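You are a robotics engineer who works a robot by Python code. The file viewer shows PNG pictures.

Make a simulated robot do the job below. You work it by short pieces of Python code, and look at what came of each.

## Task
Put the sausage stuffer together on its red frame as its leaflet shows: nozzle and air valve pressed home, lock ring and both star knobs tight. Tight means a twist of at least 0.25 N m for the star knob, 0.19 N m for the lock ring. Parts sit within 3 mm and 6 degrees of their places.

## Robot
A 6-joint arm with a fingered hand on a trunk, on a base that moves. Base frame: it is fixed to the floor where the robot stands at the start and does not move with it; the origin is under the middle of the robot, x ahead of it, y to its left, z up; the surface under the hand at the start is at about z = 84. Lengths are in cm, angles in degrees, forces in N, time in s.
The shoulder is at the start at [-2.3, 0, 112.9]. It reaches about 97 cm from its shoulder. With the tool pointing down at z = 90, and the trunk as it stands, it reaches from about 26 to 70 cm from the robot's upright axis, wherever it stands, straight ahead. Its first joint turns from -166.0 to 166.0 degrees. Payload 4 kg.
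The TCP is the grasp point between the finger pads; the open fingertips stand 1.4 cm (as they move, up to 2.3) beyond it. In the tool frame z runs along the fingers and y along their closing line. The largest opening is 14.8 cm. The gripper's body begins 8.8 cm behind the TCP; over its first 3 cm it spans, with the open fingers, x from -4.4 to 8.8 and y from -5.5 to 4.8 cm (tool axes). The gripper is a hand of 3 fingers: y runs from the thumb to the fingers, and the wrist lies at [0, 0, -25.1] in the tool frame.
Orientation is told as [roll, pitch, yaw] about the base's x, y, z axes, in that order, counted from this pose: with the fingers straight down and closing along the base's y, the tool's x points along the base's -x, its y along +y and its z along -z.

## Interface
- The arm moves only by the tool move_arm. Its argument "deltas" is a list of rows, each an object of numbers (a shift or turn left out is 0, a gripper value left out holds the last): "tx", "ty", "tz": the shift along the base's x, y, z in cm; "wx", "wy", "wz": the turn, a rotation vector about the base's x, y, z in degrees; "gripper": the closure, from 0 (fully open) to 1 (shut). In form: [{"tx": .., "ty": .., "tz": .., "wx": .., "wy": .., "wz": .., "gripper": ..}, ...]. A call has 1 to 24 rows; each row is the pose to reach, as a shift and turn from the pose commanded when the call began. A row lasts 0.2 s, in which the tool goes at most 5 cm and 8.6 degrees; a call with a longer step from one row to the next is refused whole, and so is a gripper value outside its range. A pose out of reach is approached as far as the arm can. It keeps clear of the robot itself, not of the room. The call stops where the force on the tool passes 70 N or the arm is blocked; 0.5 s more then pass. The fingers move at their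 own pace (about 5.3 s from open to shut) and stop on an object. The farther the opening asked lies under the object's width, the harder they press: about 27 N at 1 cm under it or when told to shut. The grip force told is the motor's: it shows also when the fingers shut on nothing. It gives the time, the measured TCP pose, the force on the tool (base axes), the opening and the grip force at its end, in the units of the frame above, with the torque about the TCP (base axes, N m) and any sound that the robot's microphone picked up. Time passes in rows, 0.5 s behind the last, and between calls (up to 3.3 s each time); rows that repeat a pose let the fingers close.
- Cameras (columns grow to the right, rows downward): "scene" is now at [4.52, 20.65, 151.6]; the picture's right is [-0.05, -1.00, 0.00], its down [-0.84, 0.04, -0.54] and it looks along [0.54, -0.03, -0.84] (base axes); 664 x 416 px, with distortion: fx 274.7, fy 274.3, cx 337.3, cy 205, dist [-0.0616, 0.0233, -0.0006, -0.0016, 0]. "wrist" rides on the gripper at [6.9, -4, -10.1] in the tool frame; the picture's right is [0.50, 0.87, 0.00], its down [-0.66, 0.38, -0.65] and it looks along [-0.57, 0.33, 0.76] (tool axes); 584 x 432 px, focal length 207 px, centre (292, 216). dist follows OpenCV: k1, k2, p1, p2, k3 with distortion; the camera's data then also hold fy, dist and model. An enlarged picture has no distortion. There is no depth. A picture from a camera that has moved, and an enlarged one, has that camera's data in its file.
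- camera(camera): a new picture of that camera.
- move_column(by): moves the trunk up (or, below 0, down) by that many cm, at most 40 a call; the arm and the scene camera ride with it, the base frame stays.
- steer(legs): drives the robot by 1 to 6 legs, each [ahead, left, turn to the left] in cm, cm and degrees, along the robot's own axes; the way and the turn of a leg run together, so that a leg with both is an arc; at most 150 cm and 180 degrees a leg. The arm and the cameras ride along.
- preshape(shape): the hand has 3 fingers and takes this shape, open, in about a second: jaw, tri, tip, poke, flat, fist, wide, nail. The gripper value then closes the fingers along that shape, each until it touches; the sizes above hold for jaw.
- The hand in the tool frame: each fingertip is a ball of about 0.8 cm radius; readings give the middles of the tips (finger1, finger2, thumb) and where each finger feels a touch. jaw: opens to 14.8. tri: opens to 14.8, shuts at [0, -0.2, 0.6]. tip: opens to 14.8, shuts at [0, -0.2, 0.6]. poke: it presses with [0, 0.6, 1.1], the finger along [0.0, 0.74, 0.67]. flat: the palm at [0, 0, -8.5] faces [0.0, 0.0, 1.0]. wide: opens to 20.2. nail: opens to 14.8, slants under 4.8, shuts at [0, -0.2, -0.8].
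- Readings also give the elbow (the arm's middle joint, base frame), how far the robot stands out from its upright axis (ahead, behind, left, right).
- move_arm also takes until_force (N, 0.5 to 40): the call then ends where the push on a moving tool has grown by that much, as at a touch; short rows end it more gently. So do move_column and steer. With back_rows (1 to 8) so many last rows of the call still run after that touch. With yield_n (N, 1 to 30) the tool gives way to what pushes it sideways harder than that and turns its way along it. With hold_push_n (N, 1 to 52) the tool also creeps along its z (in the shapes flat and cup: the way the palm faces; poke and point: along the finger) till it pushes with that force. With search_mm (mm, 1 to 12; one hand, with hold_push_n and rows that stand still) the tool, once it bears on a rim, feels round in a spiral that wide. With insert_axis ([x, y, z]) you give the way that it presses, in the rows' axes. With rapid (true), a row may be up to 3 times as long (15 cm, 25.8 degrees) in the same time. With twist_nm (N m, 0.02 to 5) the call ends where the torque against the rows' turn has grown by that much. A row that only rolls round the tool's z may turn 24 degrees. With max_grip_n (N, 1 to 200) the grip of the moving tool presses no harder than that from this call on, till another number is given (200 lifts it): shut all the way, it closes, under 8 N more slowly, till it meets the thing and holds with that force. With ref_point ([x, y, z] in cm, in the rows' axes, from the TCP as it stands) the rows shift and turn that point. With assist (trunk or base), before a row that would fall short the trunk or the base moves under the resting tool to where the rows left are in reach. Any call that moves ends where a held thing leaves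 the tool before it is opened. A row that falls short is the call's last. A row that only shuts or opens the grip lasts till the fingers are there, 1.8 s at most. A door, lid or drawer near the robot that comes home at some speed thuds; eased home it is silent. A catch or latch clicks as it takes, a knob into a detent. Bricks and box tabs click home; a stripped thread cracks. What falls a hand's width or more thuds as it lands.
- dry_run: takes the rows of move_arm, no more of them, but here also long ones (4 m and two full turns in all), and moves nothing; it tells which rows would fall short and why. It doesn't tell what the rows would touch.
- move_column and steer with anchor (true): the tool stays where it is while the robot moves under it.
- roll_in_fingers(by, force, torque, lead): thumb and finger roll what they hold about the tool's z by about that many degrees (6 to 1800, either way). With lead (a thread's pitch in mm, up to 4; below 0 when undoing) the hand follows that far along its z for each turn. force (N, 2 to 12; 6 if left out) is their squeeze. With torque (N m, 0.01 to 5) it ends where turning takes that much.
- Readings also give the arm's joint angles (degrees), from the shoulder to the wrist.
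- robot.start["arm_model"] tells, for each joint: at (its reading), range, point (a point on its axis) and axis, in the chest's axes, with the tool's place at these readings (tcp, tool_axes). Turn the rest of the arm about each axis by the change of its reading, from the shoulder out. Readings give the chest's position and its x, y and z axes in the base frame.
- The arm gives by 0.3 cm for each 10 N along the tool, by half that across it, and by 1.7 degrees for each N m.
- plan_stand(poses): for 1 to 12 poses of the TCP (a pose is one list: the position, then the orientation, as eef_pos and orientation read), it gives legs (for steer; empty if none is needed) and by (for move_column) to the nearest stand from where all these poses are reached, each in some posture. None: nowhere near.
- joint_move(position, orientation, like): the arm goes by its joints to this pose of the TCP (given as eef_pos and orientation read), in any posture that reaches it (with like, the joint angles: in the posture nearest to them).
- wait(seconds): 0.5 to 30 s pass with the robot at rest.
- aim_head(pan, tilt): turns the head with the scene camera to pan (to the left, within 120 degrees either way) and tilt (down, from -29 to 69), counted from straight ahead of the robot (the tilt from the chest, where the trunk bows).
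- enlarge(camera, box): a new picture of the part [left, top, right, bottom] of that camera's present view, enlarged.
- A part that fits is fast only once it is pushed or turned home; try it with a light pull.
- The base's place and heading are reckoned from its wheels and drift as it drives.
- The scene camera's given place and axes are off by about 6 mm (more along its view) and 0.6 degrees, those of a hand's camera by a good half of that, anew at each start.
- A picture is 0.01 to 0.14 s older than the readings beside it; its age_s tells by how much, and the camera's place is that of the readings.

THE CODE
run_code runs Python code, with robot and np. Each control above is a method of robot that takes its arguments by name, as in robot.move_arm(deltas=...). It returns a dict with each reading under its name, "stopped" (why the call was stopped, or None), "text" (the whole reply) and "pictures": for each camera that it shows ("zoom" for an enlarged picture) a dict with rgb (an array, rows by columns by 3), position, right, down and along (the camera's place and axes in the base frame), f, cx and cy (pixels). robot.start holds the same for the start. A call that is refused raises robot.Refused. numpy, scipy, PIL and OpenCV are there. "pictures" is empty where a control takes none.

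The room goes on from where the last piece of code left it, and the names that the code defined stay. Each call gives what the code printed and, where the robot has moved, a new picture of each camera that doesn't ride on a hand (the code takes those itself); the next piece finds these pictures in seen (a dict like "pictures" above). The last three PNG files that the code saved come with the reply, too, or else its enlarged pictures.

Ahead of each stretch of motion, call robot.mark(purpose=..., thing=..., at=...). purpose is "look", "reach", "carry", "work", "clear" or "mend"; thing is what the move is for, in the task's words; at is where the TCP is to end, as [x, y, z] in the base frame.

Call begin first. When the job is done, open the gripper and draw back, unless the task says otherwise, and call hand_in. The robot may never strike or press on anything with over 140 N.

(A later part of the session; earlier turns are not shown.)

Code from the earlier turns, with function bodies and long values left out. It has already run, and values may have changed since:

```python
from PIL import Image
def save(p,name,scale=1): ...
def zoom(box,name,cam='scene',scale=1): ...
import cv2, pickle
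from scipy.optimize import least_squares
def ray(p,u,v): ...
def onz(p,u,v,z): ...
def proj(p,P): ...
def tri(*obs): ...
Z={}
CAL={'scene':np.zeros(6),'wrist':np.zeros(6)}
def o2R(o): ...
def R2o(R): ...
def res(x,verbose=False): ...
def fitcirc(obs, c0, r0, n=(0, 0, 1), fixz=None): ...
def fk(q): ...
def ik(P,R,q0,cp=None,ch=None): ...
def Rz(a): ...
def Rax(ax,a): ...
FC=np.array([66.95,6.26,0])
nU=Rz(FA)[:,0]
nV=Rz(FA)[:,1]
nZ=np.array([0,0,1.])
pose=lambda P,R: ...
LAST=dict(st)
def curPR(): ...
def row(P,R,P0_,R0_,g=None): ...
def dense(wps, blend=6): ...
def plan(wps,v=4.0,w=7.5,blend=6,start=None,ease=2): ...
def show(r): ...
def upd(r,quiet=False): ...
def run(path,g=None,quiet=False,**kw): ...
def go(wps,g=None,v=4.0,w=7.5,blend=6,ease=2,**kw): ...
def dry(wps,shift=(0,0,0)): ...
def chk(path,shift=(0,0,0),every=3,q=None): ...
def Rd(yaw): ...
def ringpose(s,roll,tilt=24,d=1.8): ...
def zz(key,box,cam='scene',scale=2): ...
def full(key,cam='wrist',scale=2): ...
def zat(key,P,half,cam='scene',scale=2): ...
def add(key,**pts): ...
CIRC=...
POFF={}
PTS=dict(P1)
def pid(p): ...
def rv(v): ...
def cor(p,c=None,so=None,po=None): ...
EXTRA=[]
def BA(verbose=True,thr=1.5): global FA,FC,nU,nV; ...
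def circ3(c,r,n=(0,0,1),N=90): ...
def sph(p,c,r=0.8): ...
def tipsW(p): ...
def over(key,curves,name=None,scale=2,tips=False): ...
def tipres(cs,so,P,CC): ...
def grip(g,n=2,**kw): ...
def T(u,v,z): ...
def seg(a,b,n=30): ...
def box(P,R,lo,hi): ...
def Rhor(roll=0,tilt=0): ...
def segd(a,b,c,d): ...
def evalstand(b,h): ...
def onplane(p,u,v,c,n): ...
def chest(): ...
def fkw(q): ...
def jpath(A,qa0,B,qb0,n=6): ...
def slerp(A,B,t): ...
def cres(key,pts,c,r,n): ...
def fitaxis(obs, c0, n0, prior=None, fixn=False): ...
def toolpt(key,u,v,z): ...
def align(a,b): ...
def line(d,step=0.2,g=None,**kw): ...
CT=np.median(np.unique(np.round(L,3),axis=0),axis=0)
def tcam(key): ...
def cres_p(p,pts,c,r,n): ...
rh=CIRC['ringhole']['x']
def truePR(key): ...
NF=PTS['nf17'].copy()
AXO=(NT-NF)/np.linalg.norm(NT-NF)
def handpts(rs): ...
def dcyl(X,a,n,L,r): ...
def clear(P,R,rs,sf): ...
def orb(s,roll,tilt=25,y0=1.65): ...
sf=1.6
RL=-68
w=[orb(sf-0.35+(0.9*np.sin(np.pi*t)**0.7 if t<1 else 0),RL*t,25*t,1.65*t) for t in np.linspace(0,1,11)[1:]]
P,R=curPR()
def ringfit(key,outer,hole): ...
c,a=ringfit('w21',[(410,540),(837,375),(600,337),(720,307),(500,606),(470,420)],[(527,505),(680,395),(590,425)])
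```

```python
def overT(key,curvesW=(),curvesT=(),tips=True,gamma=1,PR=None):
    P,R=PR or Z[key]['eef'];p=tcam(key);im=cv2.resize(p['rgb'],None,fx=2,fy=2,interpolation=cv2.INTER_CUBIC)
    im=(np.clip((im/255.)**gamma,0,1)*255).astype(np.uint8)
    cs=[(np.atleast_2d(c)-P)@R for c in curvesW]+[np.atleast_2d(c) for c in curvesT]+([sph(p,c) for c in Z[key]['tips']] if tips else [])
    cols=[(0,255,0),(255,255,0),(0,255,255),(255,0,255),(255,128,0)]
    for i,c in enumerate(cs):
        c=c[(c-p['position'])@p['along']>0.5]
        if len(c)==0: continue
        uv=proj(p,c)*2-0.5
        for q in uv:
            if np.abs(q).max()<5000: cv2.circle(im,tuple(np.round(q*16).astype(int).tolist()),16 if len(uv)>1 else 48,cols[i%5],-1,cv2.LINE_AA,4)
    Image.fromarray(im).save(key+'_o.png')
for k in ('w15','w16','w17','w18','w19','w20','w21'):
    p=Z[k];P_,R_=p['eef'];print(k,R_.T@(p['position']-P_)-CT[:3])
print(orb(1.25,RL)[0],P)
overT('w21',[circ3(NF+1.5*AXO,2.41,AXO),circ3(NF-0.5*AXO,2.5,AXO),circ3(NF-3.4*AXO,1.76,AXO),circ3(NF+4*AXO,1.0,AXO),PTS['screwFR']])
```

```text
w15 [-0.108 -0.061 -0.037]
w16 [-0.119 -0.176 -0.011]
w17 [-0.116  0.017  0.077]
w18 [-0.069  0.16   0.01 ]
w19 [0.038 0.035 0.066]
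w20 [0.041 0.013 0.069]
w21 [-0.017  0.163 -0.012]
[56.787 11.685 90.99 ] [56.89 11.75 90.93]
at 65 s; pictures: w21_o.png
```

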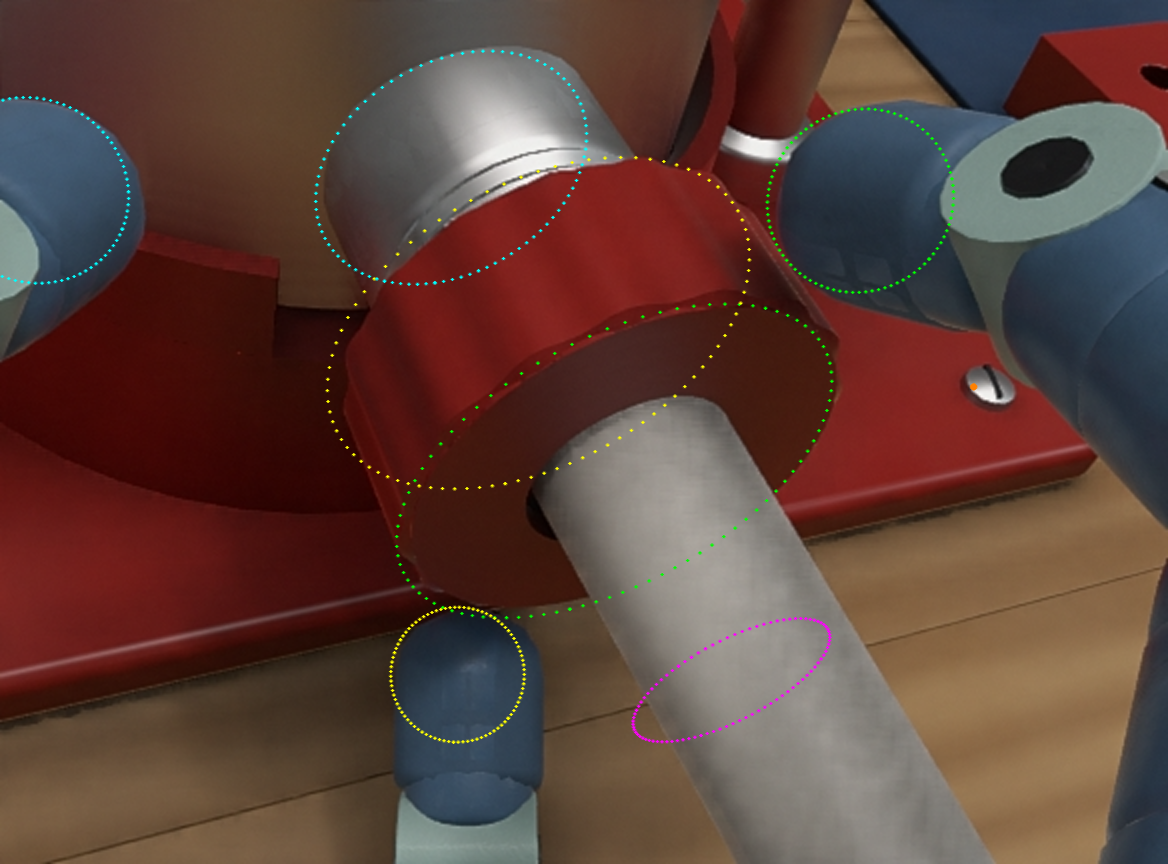

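```python
def fuse(p):
    if p['cam']=='wrist' and 'eef' in p and 'raw' not in p:
        P_,R_=p['eef'];p['raw']=p['position'].copy();p['position']=(p['position']+P_+R_@CT[:3])/2
L=np.unique(np.round([p['eef'][1].T@(p['position']-p['eef'][0]) for p in Z.values() if p['cam']=='wrist' and 'eef' in p],3),axis=0);CT[:3]=L.mean(0);print(CT,L.std(0),len(L))
for p in Z.values(): fuse(p)
_zz,_full=zz,full
def zz(key,*a,**k): p=_zz(key,*a,**k);fuse(p);return p
def full(key,*a,**k): p=_full(key,*a,**k);fuse(p);return p
def tcam(key,c=None):
    p=dict(Z[key]);Rc=rv(CT[3:]);c=CAL['wrist'] if c is None else c;p['position']=CT[:3]+Rc@c[3:];p['right'],p['down'],p['along']=(Rc@rv(c[:3])).T;return p
TIPOBS=[('w2_cyl',[(1012,402),(567,847),(110,398)],1.5),('s2_tips',[(364,533),(576,107),(1027,411)],3),('w21',[(873,197),(469,678),(48,192)],2)]
def tipres(cs,so,P,CC):
    r=[]
    for k,uv,s in TIPOBS:
        q=proj(tcam(k,cs['wrist']),Z[k]['tips']) if Z[k]['cam']=='wrist' else proj(cor(Z[k],cs['scene'],np.zeros(3),np.zeros(6)),tipsW(Z[k]))
        r.append(((q-np.array(uv)/2)/s).ravel())
    return np.concatenate(r)
EXTRA[:]=[tipres]
add('w21',screwFR=(990,385));add('w21f',matL_BR=(253,247),matR_FL=(1091,720),barN=(1039,533),barF=(789,310));add('w19f',screwFR=(911,164),studL=(143,250))
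BA(False);print(PTS['nf17'],NF,PTS['matR_FL']);NF=PTS['nf17'].copy();NT=NF+10.68*AXO
print(truePR('w21')[0],POFF[pid(Z['w21'])])
c,a=ringfit('w21',[(410,540),(837,375),(600,337),(720,307),(500,606),(470,420)],[(527,505),(680,395),(590,425)])
p=tcam('w16');print(least_squares(lambda x:cres_p(p,[(478,434),(683,434),(580,355),(580,515)],x,rh[3],[0,0,1]),[0,0,.4]).x)
overT('w21',[circ3(NF+1.5*AXO,2.41,AXO),circ3(NF-0.5*AXO,2.5,AXO),circ3(NF-3.4*AXO,1.76,AXO),circ3(NF+4*AXO,1.0,AXO),PTS['screwFR']],PR=truePR('w21'))
```

```text
[  6.927  -3.998 -10.046 -36.951 -21.361  57.307] [0.081 0.116 0.069] 20
   big s1_right blkFL [-1.594 -0.526]
   big w10f screwFR [ 0.58  -1.524]
   big w1_right blkFL [ 0.412 -1.922]
   big w6z valve [-0.566  1.909]
   big w_cyl studL [0.987 2.159]
   big w_cyl shoulderR [0.427 1.541]
cost 62.524666388664855 
scene [-0.271 -0.534  0.201  0.258 -0.293  0.02 ] [0.067 0.062 0.067 0.089 0.093 0.088] 
wrist [ 0.335  0.192 -0.318  0.339 -0.013 -0.095] [0.055 0.057 0.063 0.028 0.026 0.044] 
stands {2: array([0., 0., 0.]), 0: array([0.097, 0.401, 0.264]), 1: array([ 0.016, -0.002,  0.151])}
cylrim [79.041 32.059 98.968  6.097]
cupin [66.279  6.975 89.173  6.298]
rim6 [ 66.394   6.98  102.707   6.107]
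ringhole [ 35.535 -23.664  86.245   1.175]
FC [66.323  6.972  0.   ] FA -18.3511606015024
[57.163  9.725 90.331] [57.28   9.757 90.254] [37.379 -1.154 84.035]
[56.92  11.832 90.901] [ 0.02  -0.066 -0.015 -0.189 -0.028 -0.021]
ring front in tool [-0.071  2.05   0.609] [ 1.2  1.  -0.9 -1.6 -1.7  1.4 -0.7  0.2 -0.1] world s 1.1950370745446484 -0.0856193106673254 -0.2622966836243421
[-0.12   0.124  0.232]
at 65 s; pictures: w21_o.png
```

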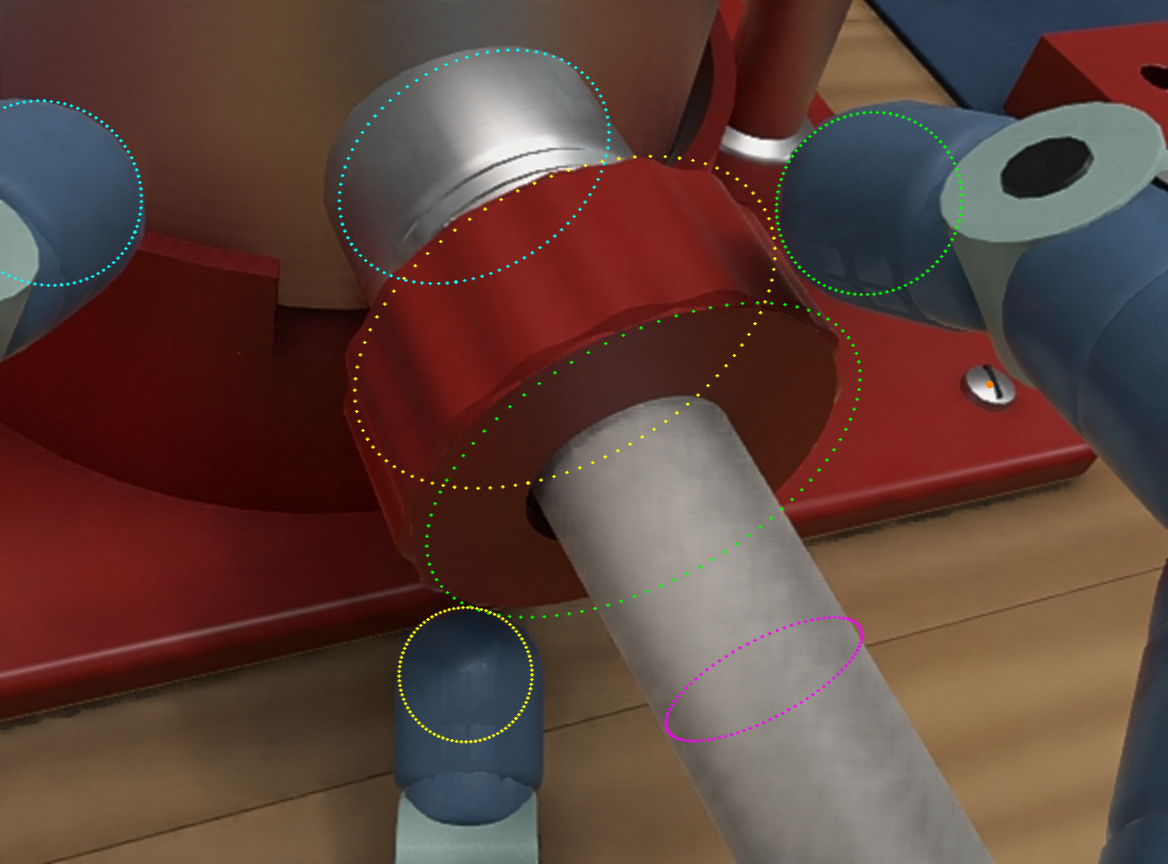

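```python
P,R=curPR()
d=R@[0.08,0.06,0.33]
upd(robot.move_arm(deltas=[row(P+d,R,P,R,0.55),row(P+d,R,P,R,0.56),row(P+d,R,P,R,1.0),row(P+d,R,P,R,1.0)],max_grip_n=6))
P,R=curPR();print(R.T@LAST['contact_force']);zat('w22',NF+1*AXO,4.5,'wrist')
```

```text
t: 68.3 | eef_pos: [57.0, 11.42, 90.86] | orientation: [-64.9, 67.8, 72.2] | contact_force: [-0.1, 0.5, 1.0] | mean force: [0.26, 0.25, 0.33] | ft_torque: [-0.02, -0.04, 0.03] | grip_width: 3.77 | finger_force: 6.3 | fingertips: [[3.14, 1.61, 0.61], [-2.99, 1.67, 0.5], [0.02, -1.71, 0.5]] | touch: [[2.56, 1.81, 0.57], [-2.51, 1.6, 0.49], [0.12, -1.07, 0.78]] | joint angles: [-42.7, 56.8, 0.0, 101.5, -94.7, 84.3, -86.5] | joints allow a turn about the tool's z of: [250.0, -80.0]
[ 0.758 -0.61  -0.56 ]
at 68 s; pictures: scene, w22.png
```

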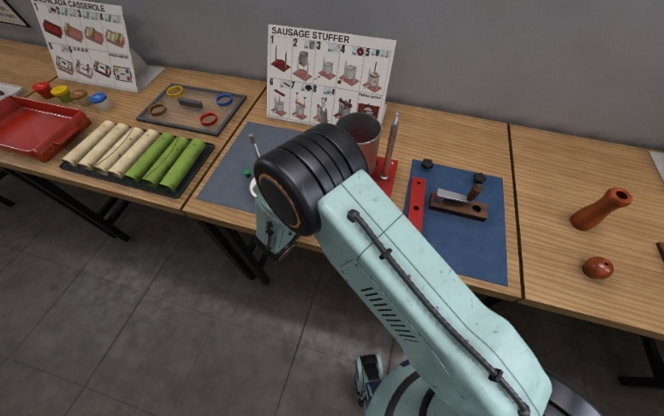

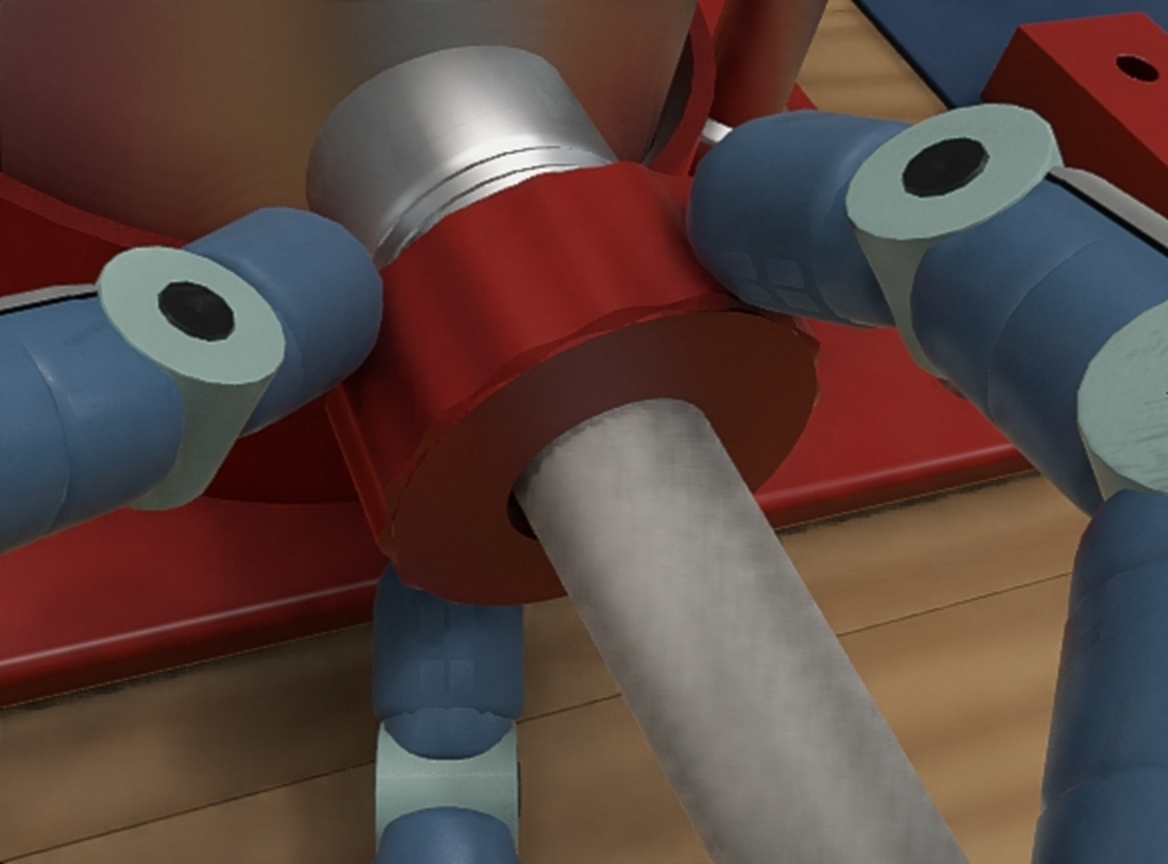

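```python
c22,a=ringfit('w22',[(391,540),(817,375),(600,334),(720,309),(490,605),(450,425)],[(507,505),(660,398),(570,428)])
robot.mark(purpose='work',thing='lock ring',at=[float(x) for x in orb(0.1,50)[0]])
P22=P.copy();up=0.1*nZ
go([(P+up-0.1*AXO,R),(P+up-1.3*AXO,R)],v=0.13,blend=0,ease=0,until_force=3,max_grip_n=14)
P,R=curPR();print((P-P22)@AXO);zat('w23',NF+1*AXO,4.5,'wrist')
```

```text
ring front in tool [-0.119  2.035  0.192] [ 0.8  0.9 -1.  -0.9 -1.5  1.3 -0.4 -0.2 -0.1] world s 1.3633102924618883 -0.16913898155378387 -0.3082697495199511
t: 70.3 | eef_pos: [57.69, 11.42, 91.11] | orientation: [-64.5, 67.7, 72.9] | contact_force: [-0.2, 1.9, 1.3] | ft_torque: [0.06, 0.13, 0.12] | grip_width: 3.67 | finger_force: 13.3 | fingertips: [[2.99, 1.6, 0.51], [-2.99, 1.67, 0.5], [0.03, -1.32, 0.26]] | touch: [[2.55, 1.57, 0.56], [-2.44, 1.57, 0.5], [0.09, -0.7, 0.7]] | joint angles: [-42.3, 56.5, 0.0, 101.2, -95.2, 83.8, -87.2] | joints allow a turn about the tool's z of: [260.0, -80.0] | stopped in row 7: the force on the tool changed by as much as was asked; the commanded pose now lies on the row's line, as far along as the tool got
STOPPED stopped in row 7: the force on the tool changed by as much as was asked; the commanded pose now lies on the row's line, as far along as the tool got
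-0.6574802243056127
at 70 s; pictures: scene, w23.png
```

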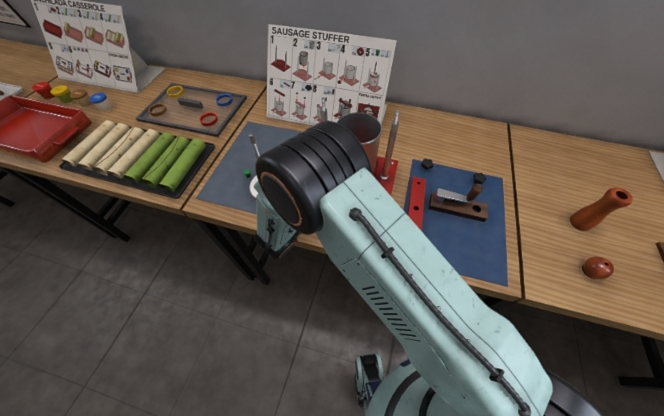

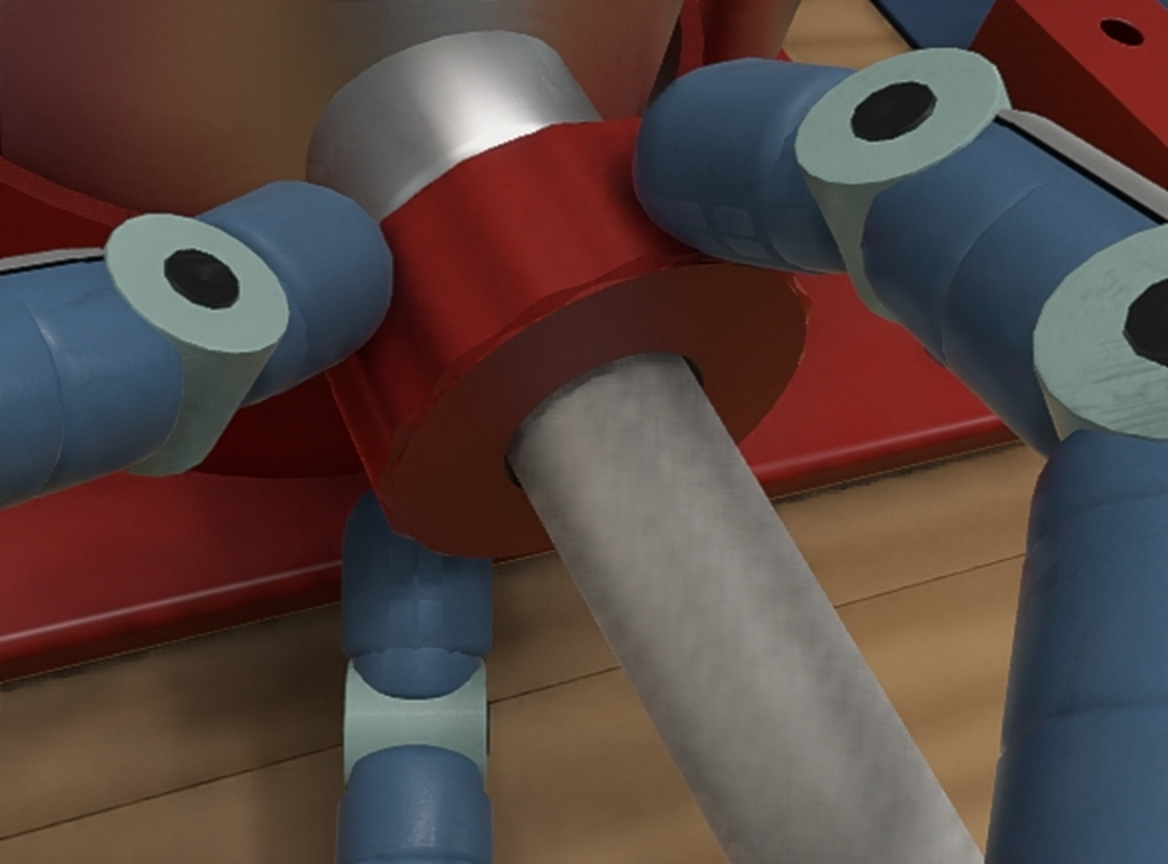

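```python
print(R.T@LAST['contact_force'],R.T@LAST['ft_torque'],R.T@AXO)
def tubefit(key,left,right,base,a0,c0):
    # tube silhouettes + outlet root; returns flange centre and axis in the tool frame
    p=tcam(key)
    def un(x):
        n=a0+x[3]*np.array([1,0,0])+x[4]*np.cross(a0,[1,0,0]);return x[:3],n/np.linalg.norm(n)
    def f(x):
        c,n=un(x);r=[]
        for u,v in left+right:
            o,d=ray(p,u/2,v/2);m=np.cross(d,n);m/=np.linalg.norm(m);s=np.linalg.lstsq(np.stack([n,-d],1),o-c,rcond=None)[0][0]
            r.append((abs((o-c)@m)-(1.05-0.175*s/10.68))/0.015)
        return np.r_[r,cres_p(p,base,c-3.4*n,1.76,n),(n@(Z[key]['eef'][1].T@nZ))/0.003,(c-c0)/0.3]
    s=least_squares(f,np.r_[c0,0,0]);print(np.round(s.fun,1));return un(s.x)
def ringfit2(key,outer,hole,rear=()):
    P,R=Z[key]['eef'];p=tcam(key);a0=R.T@AXO
    def un(x):
        n=a0+x[3]*np.array([1,0,0])+x[4]*np.cross(a0,[1,0,0]);return x[:3],n/np.linalg.norm(n)
    s=least_squares(lambda x:np.r_[cres_p(p,outer,un(x)[0],2.41,un(x)[1]),cres_p(p,hole,un(x)[0],1.175,un(x)[1])],[0,1.8,.3,0,0]);print(np.round(s.fun,1));return un(s.x)
for key,l,r_,b,o,h in (('w22',[(570,578),(720,840)],[(770,520),(965,840)],[(480,46),(400,60)],[(391,540),(817,375),(600,334),(720,309),(490,605),(450,425)],[(507,505),(660,398),(570,428)]),
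                   ('w23',[(570,580),(715,840)],[(760,480),(965,835)],[(490,30),(400,50)],[(385,490),(806,328),(600,290),(715,264),(490,557),(450,378)],[(505,455),(660,352),(704,382)])):
    Pk,Rk=Z[key]['eef'];f_,n_=tubefit(key,l,r_,b,Rk.T@AXO,Rk.T@(NF-Pk));c_,m_=ringfit2(key,o,h)
    d=c_-f_;print(key,'flange',f_,n_,'ring',c_,m_,'s',d@n_,'off',d-(d@n_)*n_,'world',Pk+Rk@f_,Rk@n_)
full('w23f');zat('s23',T(0,0,100),9);c6=CIRC['rim6']['x'];over('s23',[circ3(c6[:3],c6[3]),PTS['studR'],PTS['screwBR']])
```

```text
[ 0.536 -1.59  -1.589] [ 0.057 -0.168 -0.059] [-0.004  0.422 -0.906]
[ 0.6 -1.5  1.4 -1.9 -1.2  1.1 -0.2 -0.7  0.6  1.8]
[ 0.4 -0.2 -0.6  0.1  0.   0.6 -0.7  0.2 -0.2]
w22 flange [-0.104  1.381  1.855] [ 0.011  0.45  -0.893] ring [-0.113  2.035  0.193] [-0.015  0.417 -0.909] s 1.7780941686773548 off [-0.029 -0.147 -0.075] world [57.477  9.327 89.994] [-0.961  0.276 -0.001]
[ 1.9 -2.1  2.5 -2.3 -1.3  1.1 -0.2  0.4  0.2  0. ]
[ 1.3 -1.  -1.   0.3 -0.1  1.  -2.2  0.3  0.5]
w23 flange [0.069 1.81  0.843] [ 0.     0.432 -0.902] ring [-0.107  2.354  0.175] [-0.009  0.423 -0.906] s 0.8374829884435631 off [-0.177  0.181  0.087] world [57.122  9.634 90.416] [-0.956  0.292 -0.   ]
at 70 s; pictures: w23f.png, s23.png, s23_o.png
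```

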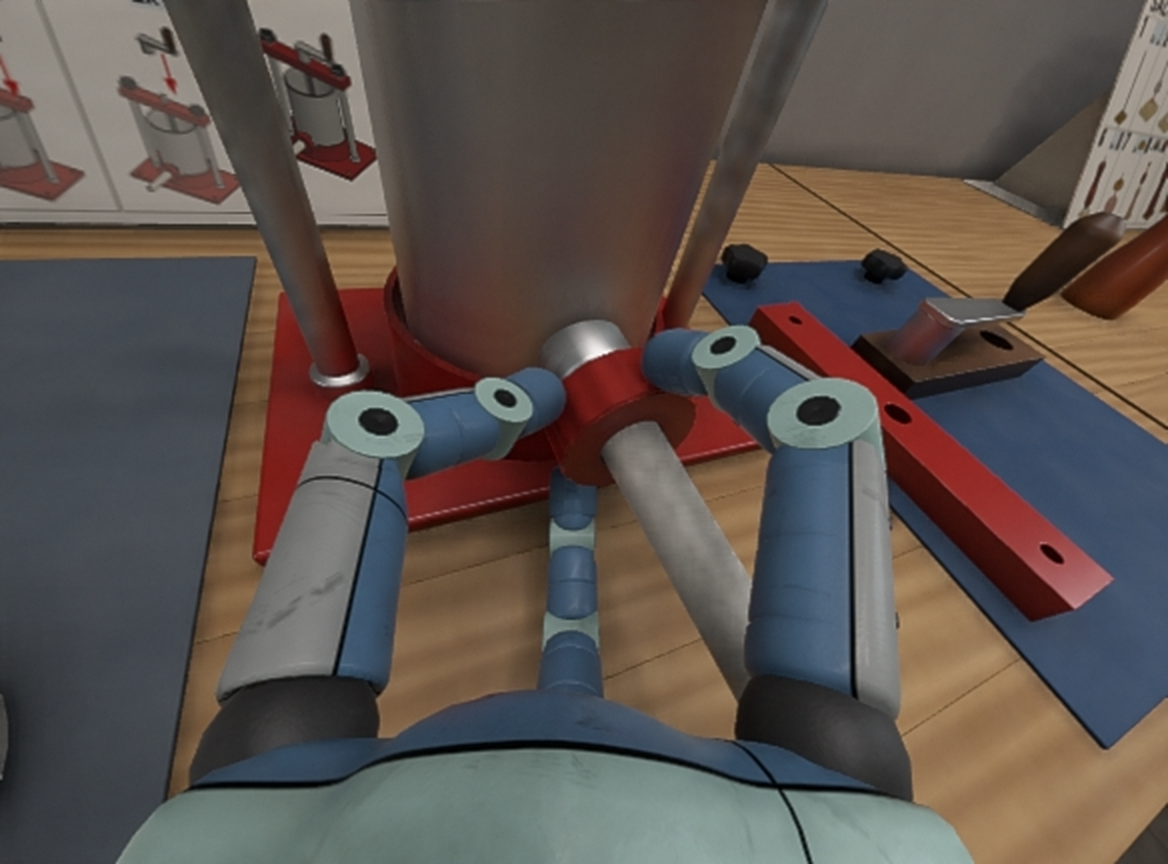

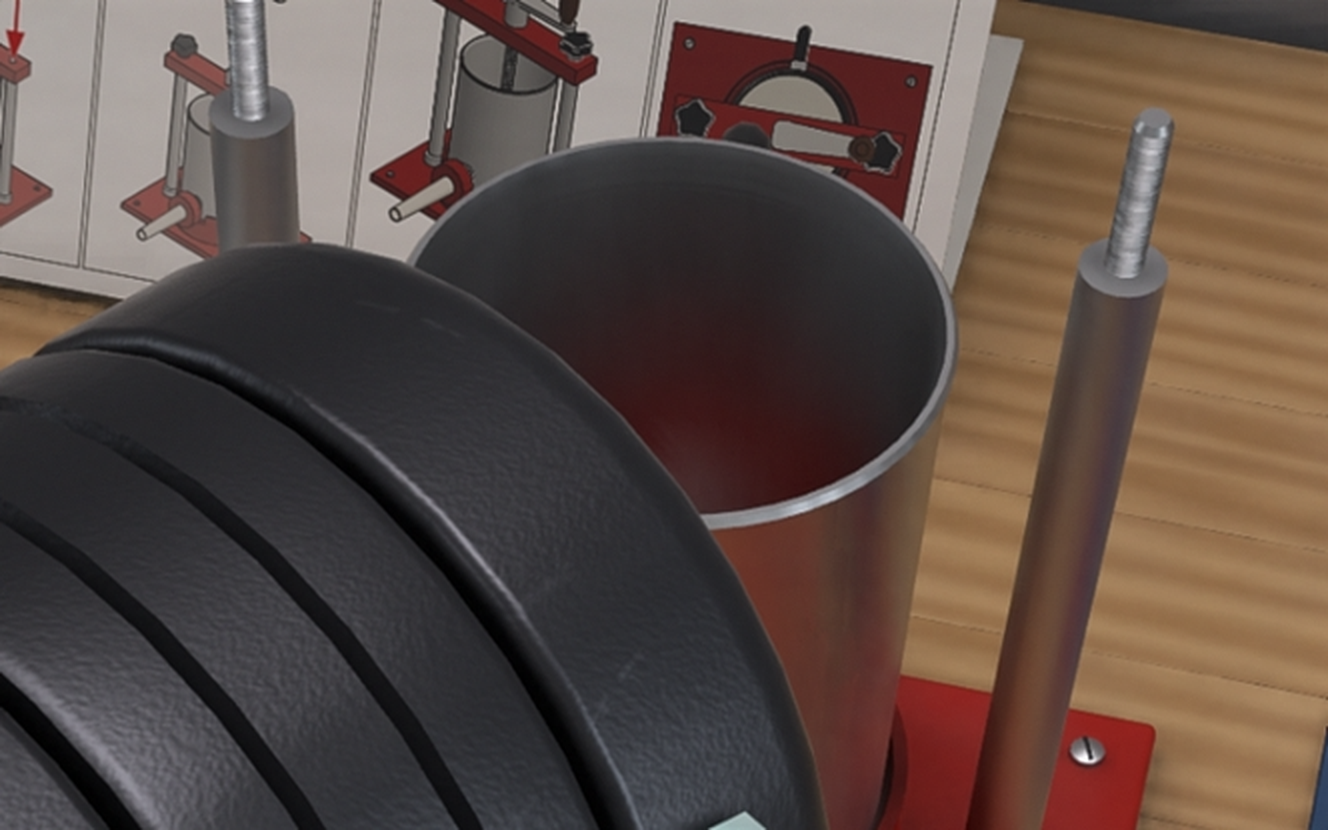

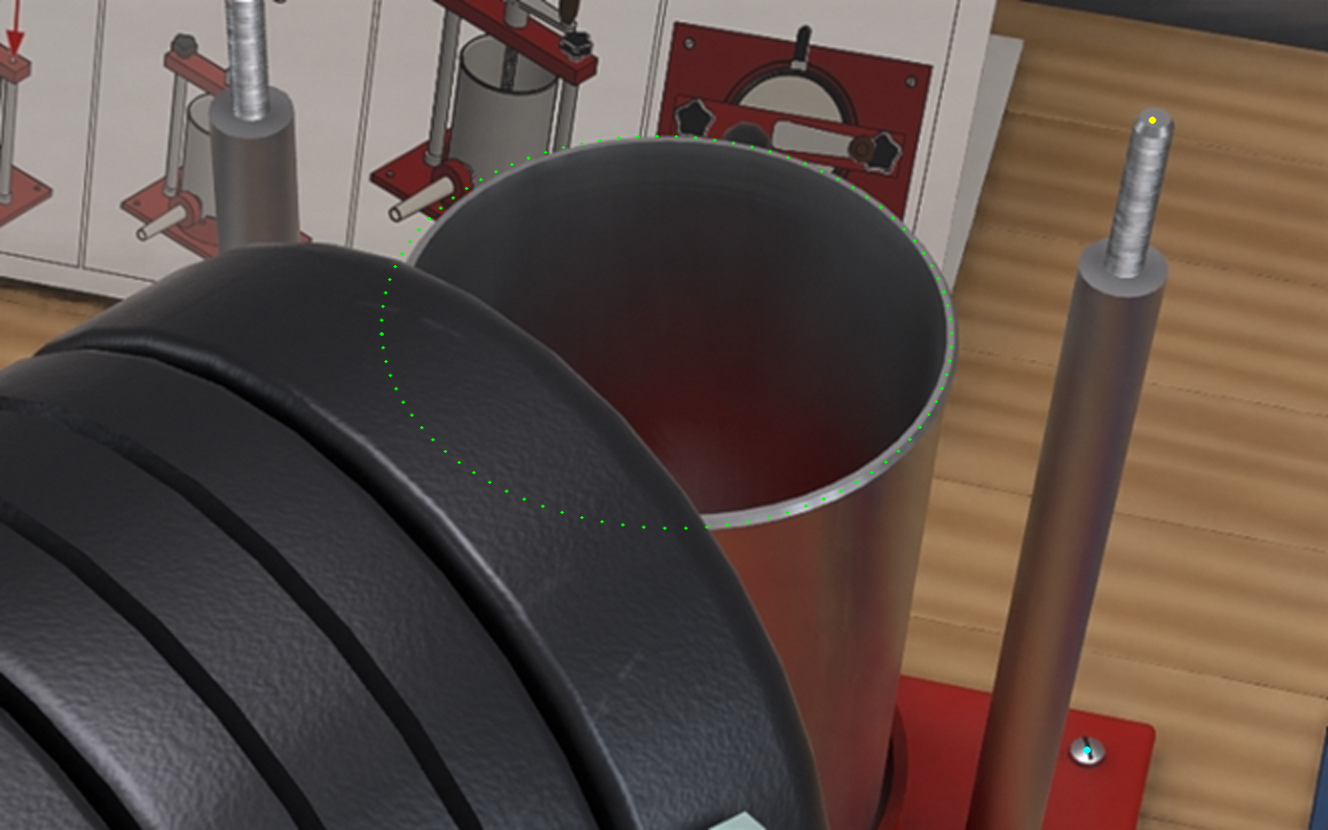

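```python
def turn(cT,axis,ang,shift=(0,0,0),first=(0,0,0),step=8,g=None,**kw):
    P,R=curPR();n=int(np.ceil(abs(ang)/step))+1;rows=[]
    f=np.cumsum([0.5]+[1]*(n-2)+[0.5]);f/=f[-1]
    for t in f:
        d=np.array(first)+np.array(shift)*t;w=np.array(axis)*ang*t
        r=dict(zip(('tx','ty','tz','wx','wy','wz'),map(float,np.r_[d,w])))
        if g is not None: r['gripper']=g
        rows.append(r)
    return upd(robot.move_arm(deltas=rows,ref_point=[float(x) for x in R@cT],**kw))
def rollnow():
    P,R=curPR();x=R[:,0];x0=Rhor()[:,0];return np.degrees(np.arctan2(np.cross(x0,x)@-AXO,x0@x))
left=np.cross(nZ,-AXO)
cR=np.array([-0.03,2.28,0.18])
turn(cR,-AXO,118,shift=-0.1*AXO,first=0.12*left-0.06*AXO,twist_nm=0.26)
P,R=curPR();print(rollnow(),R.T@LAST['contact_force'],R.T@LAST['ft_torque'],np.array(LAST['ft_torque'])@AXO,P+R@cR);zat('w24',NF+0.5*AXO,4.5,'wrist');full('w24f')
```

```text
t: 73.8 | eef_pos: [56.61, 7.83, 91.61] | orientation: [-65.3, -50.4, 72.9] | contact_force: [0.7, 0.5, 6.1] | ft_torque: [0.02, -0.16, 0.02] | grip_width: 3.55 | finger_force: 13.5 | fingertips: [[2.83, 1.52, 0.48], [-2.99, 1.67, 0.5], [0.04, -1.25, 0.42]] | touch: [[2.39, 1.64, 0.51], [-2.51, 1.58, 0.52], [0.02, -0.67, 0.67]] | joint angles: [-23.3, 45.0, 0.0, 135.4, -159.0, 82.3, 52.9] | joints allow a turn about the tool's z of: [120.0, -220.0]
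50.4013473949434 [-5.136 -3.272 -0.93 ] [ 0.078 -0.142  0.007] -0.06759807855299295 [56.348  9.661 90.265]
at 74 s; pictures: scene, w24.png, w24f.png
```

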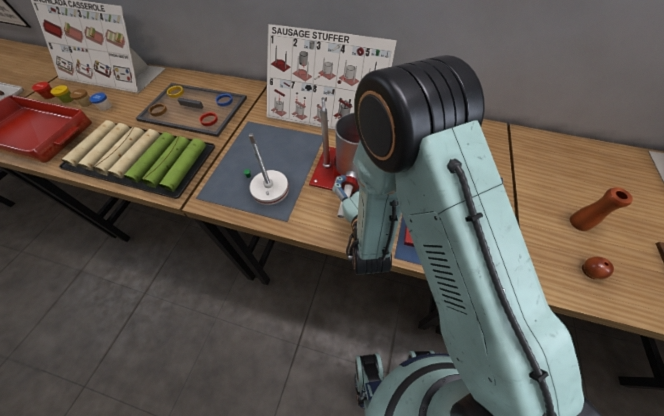

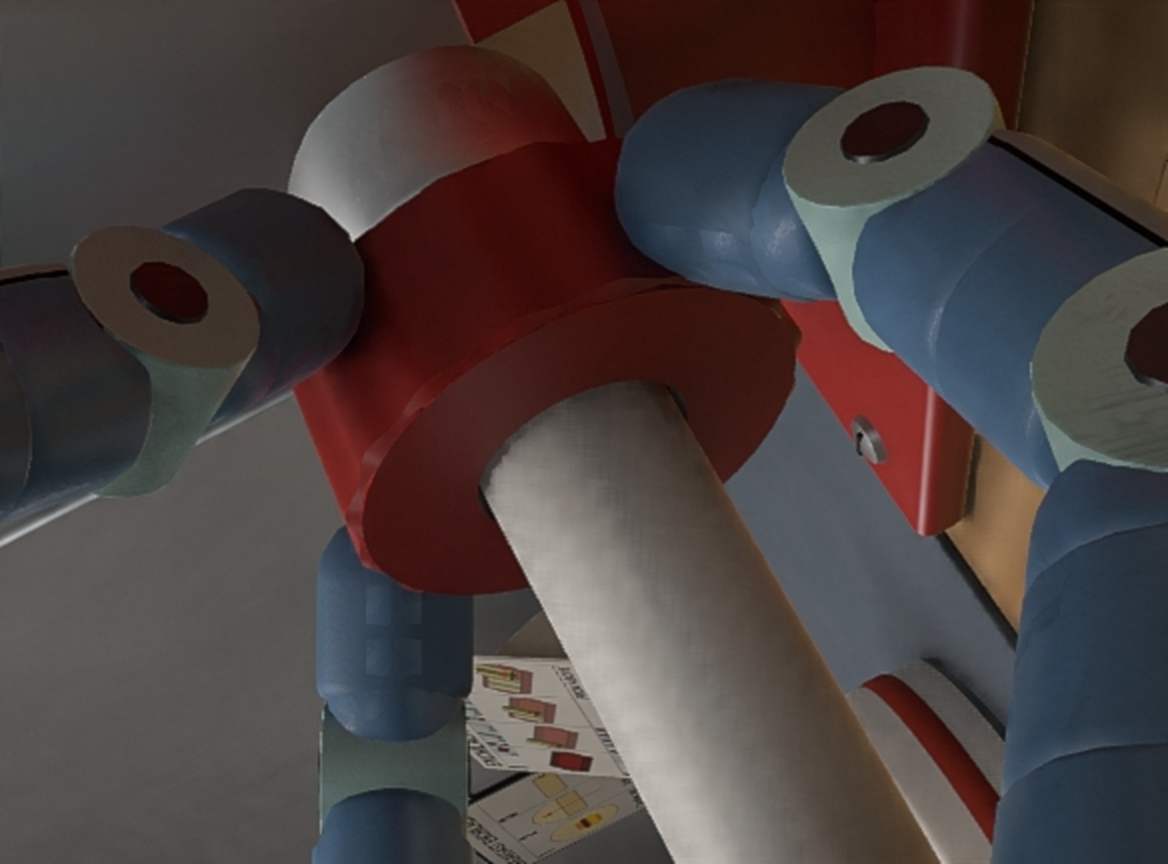

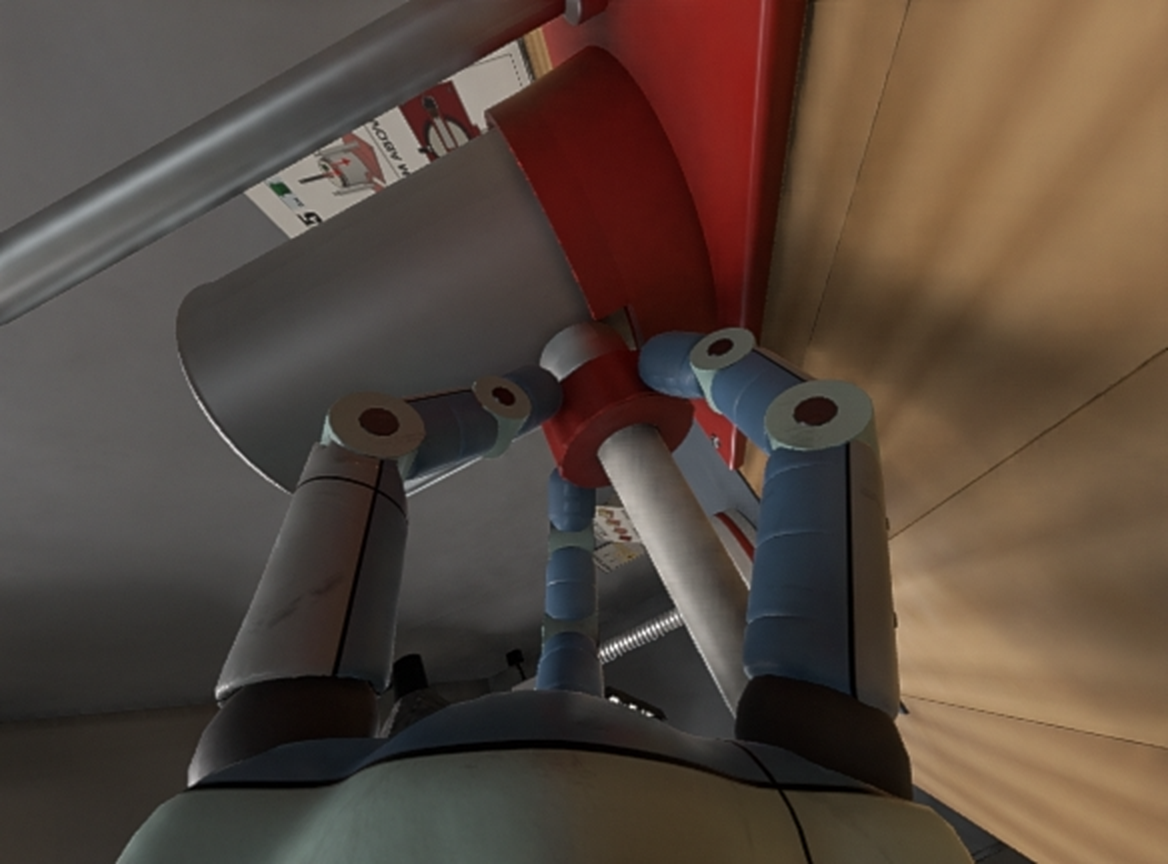

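```python
eT=np.array([0,.906,.423]);cR=np.array([0.05,2.0,0.15])
def release(shift,g=0.55,n=4):
    P,R=curPR();return upd(robot.move_arm(deltas=[row(P+shift,R,P,R,g)]*n),True)
release(R@(np.array([-0.15,0,0])+0.2*eT),n=3)
print(LAST['fingertips'],LAST['contact_force'])
turn(cR,AXO,120,g=0.55)
P,R=curPR();print(rollnow(),P+R@cR);zat('w25',NF+0.5*AXO,4.5,'wrist')
overT('w25',curvesT=[circ3([-0.1,2.08,0.19],2.41,R.T@AXO),circ3([-0.1,2.08,0.19],1.175,R.T@AXO)],gamma=.7)
```

```text
[[4.07, 2.35, 0.67], [-4.27, 2.52, 0.58], [-0.04, -4.2, 0.45]] [-1.0, 0.0, -0.1]
t: 78.7 | eef_pos: [57.54, 11.01, 90.82] | orientation: [-64.4, 70.2, 72.8] | contact_force: [-0.5, -0.4, 0.1] | ft_torque: [-0.01, -0.01, 0.02] | grip_width: 6.74 | finger_force: 0.0 | fingertips: [[3.61, 2.09, 0.59], [-3.62, 2.15, 0.63], [-0.02, -4.14, 0.62]] | joint angles: [-42.2, 57.6, 0.0, 100.3, -95.0, 84.8, -89.1] | joints allow a turn about the tool's z of: [260.0, -80.0]
-70.20059026704294 [56.319  9.53  90.234]
at 79 s; pictures: scene, w25.png, w25_o.png
```

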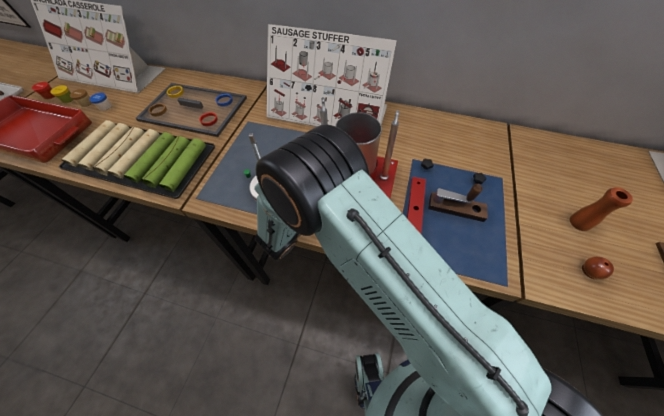

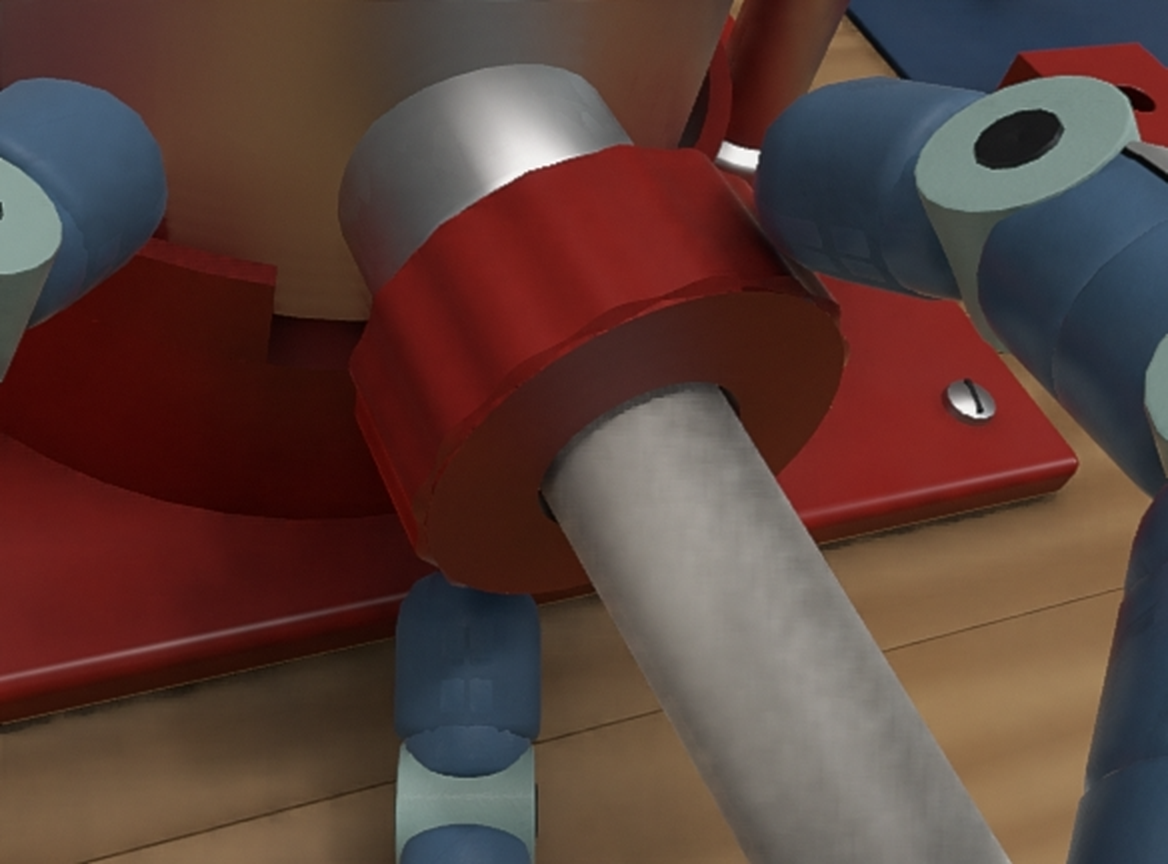

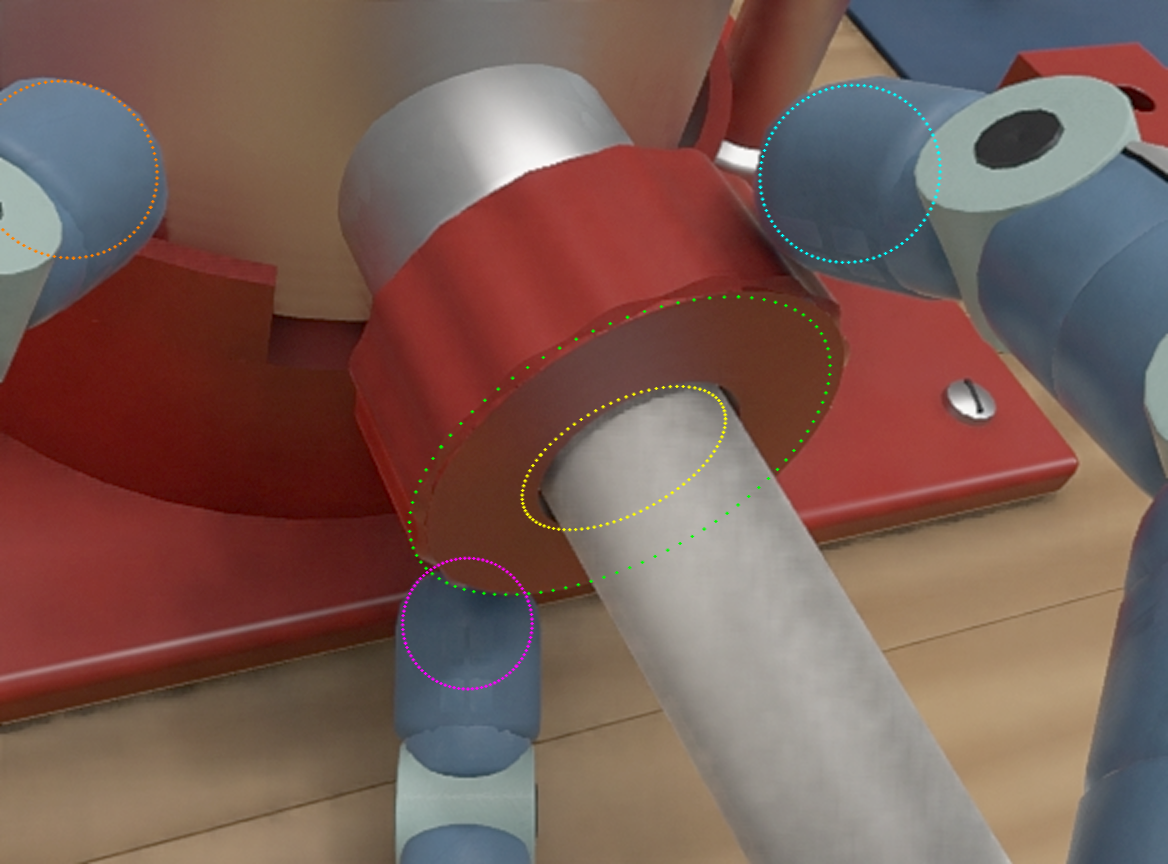

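```python
full('w25f');zat('w25t',NF+5.5*AXO,4.5,'wrist')
c25,a=ringfit('w25',[(425,525),(845,360),(600,332),(740,292),(515,594),(490,410)],[(539,495),(695,383),(741,415)])
X=P+R@c25;print((X-FC)@nU,(X-FC)@nV,X[2])
ax=lambda s:FC-s*nU+NF[2]*nZ
overT('w25f',[PTS['screwFR'],PTS['matL_BR'],PTS['matR_FL'],PTS['barN'],circ3(FC+89.15*nZ,6.72),circ3(ax(6.05),1.76,nU),circ3(ax(16),.95,nU)],tips=False)
```

```text
ring front in tool [0.022 2.196 0.182] [ 0.1 -0.6  0.3  0.7  0.8 -0.6 -0.6  0.1 -0.2] world s 0.7996955035836154 -0.6119752883837204 -0.18796530284625135
-10.35274583226947 -0.893079656733911 90.14283756807592
at 79 s; pictures: w25f.png, w25t.png, w25f_o.png
```

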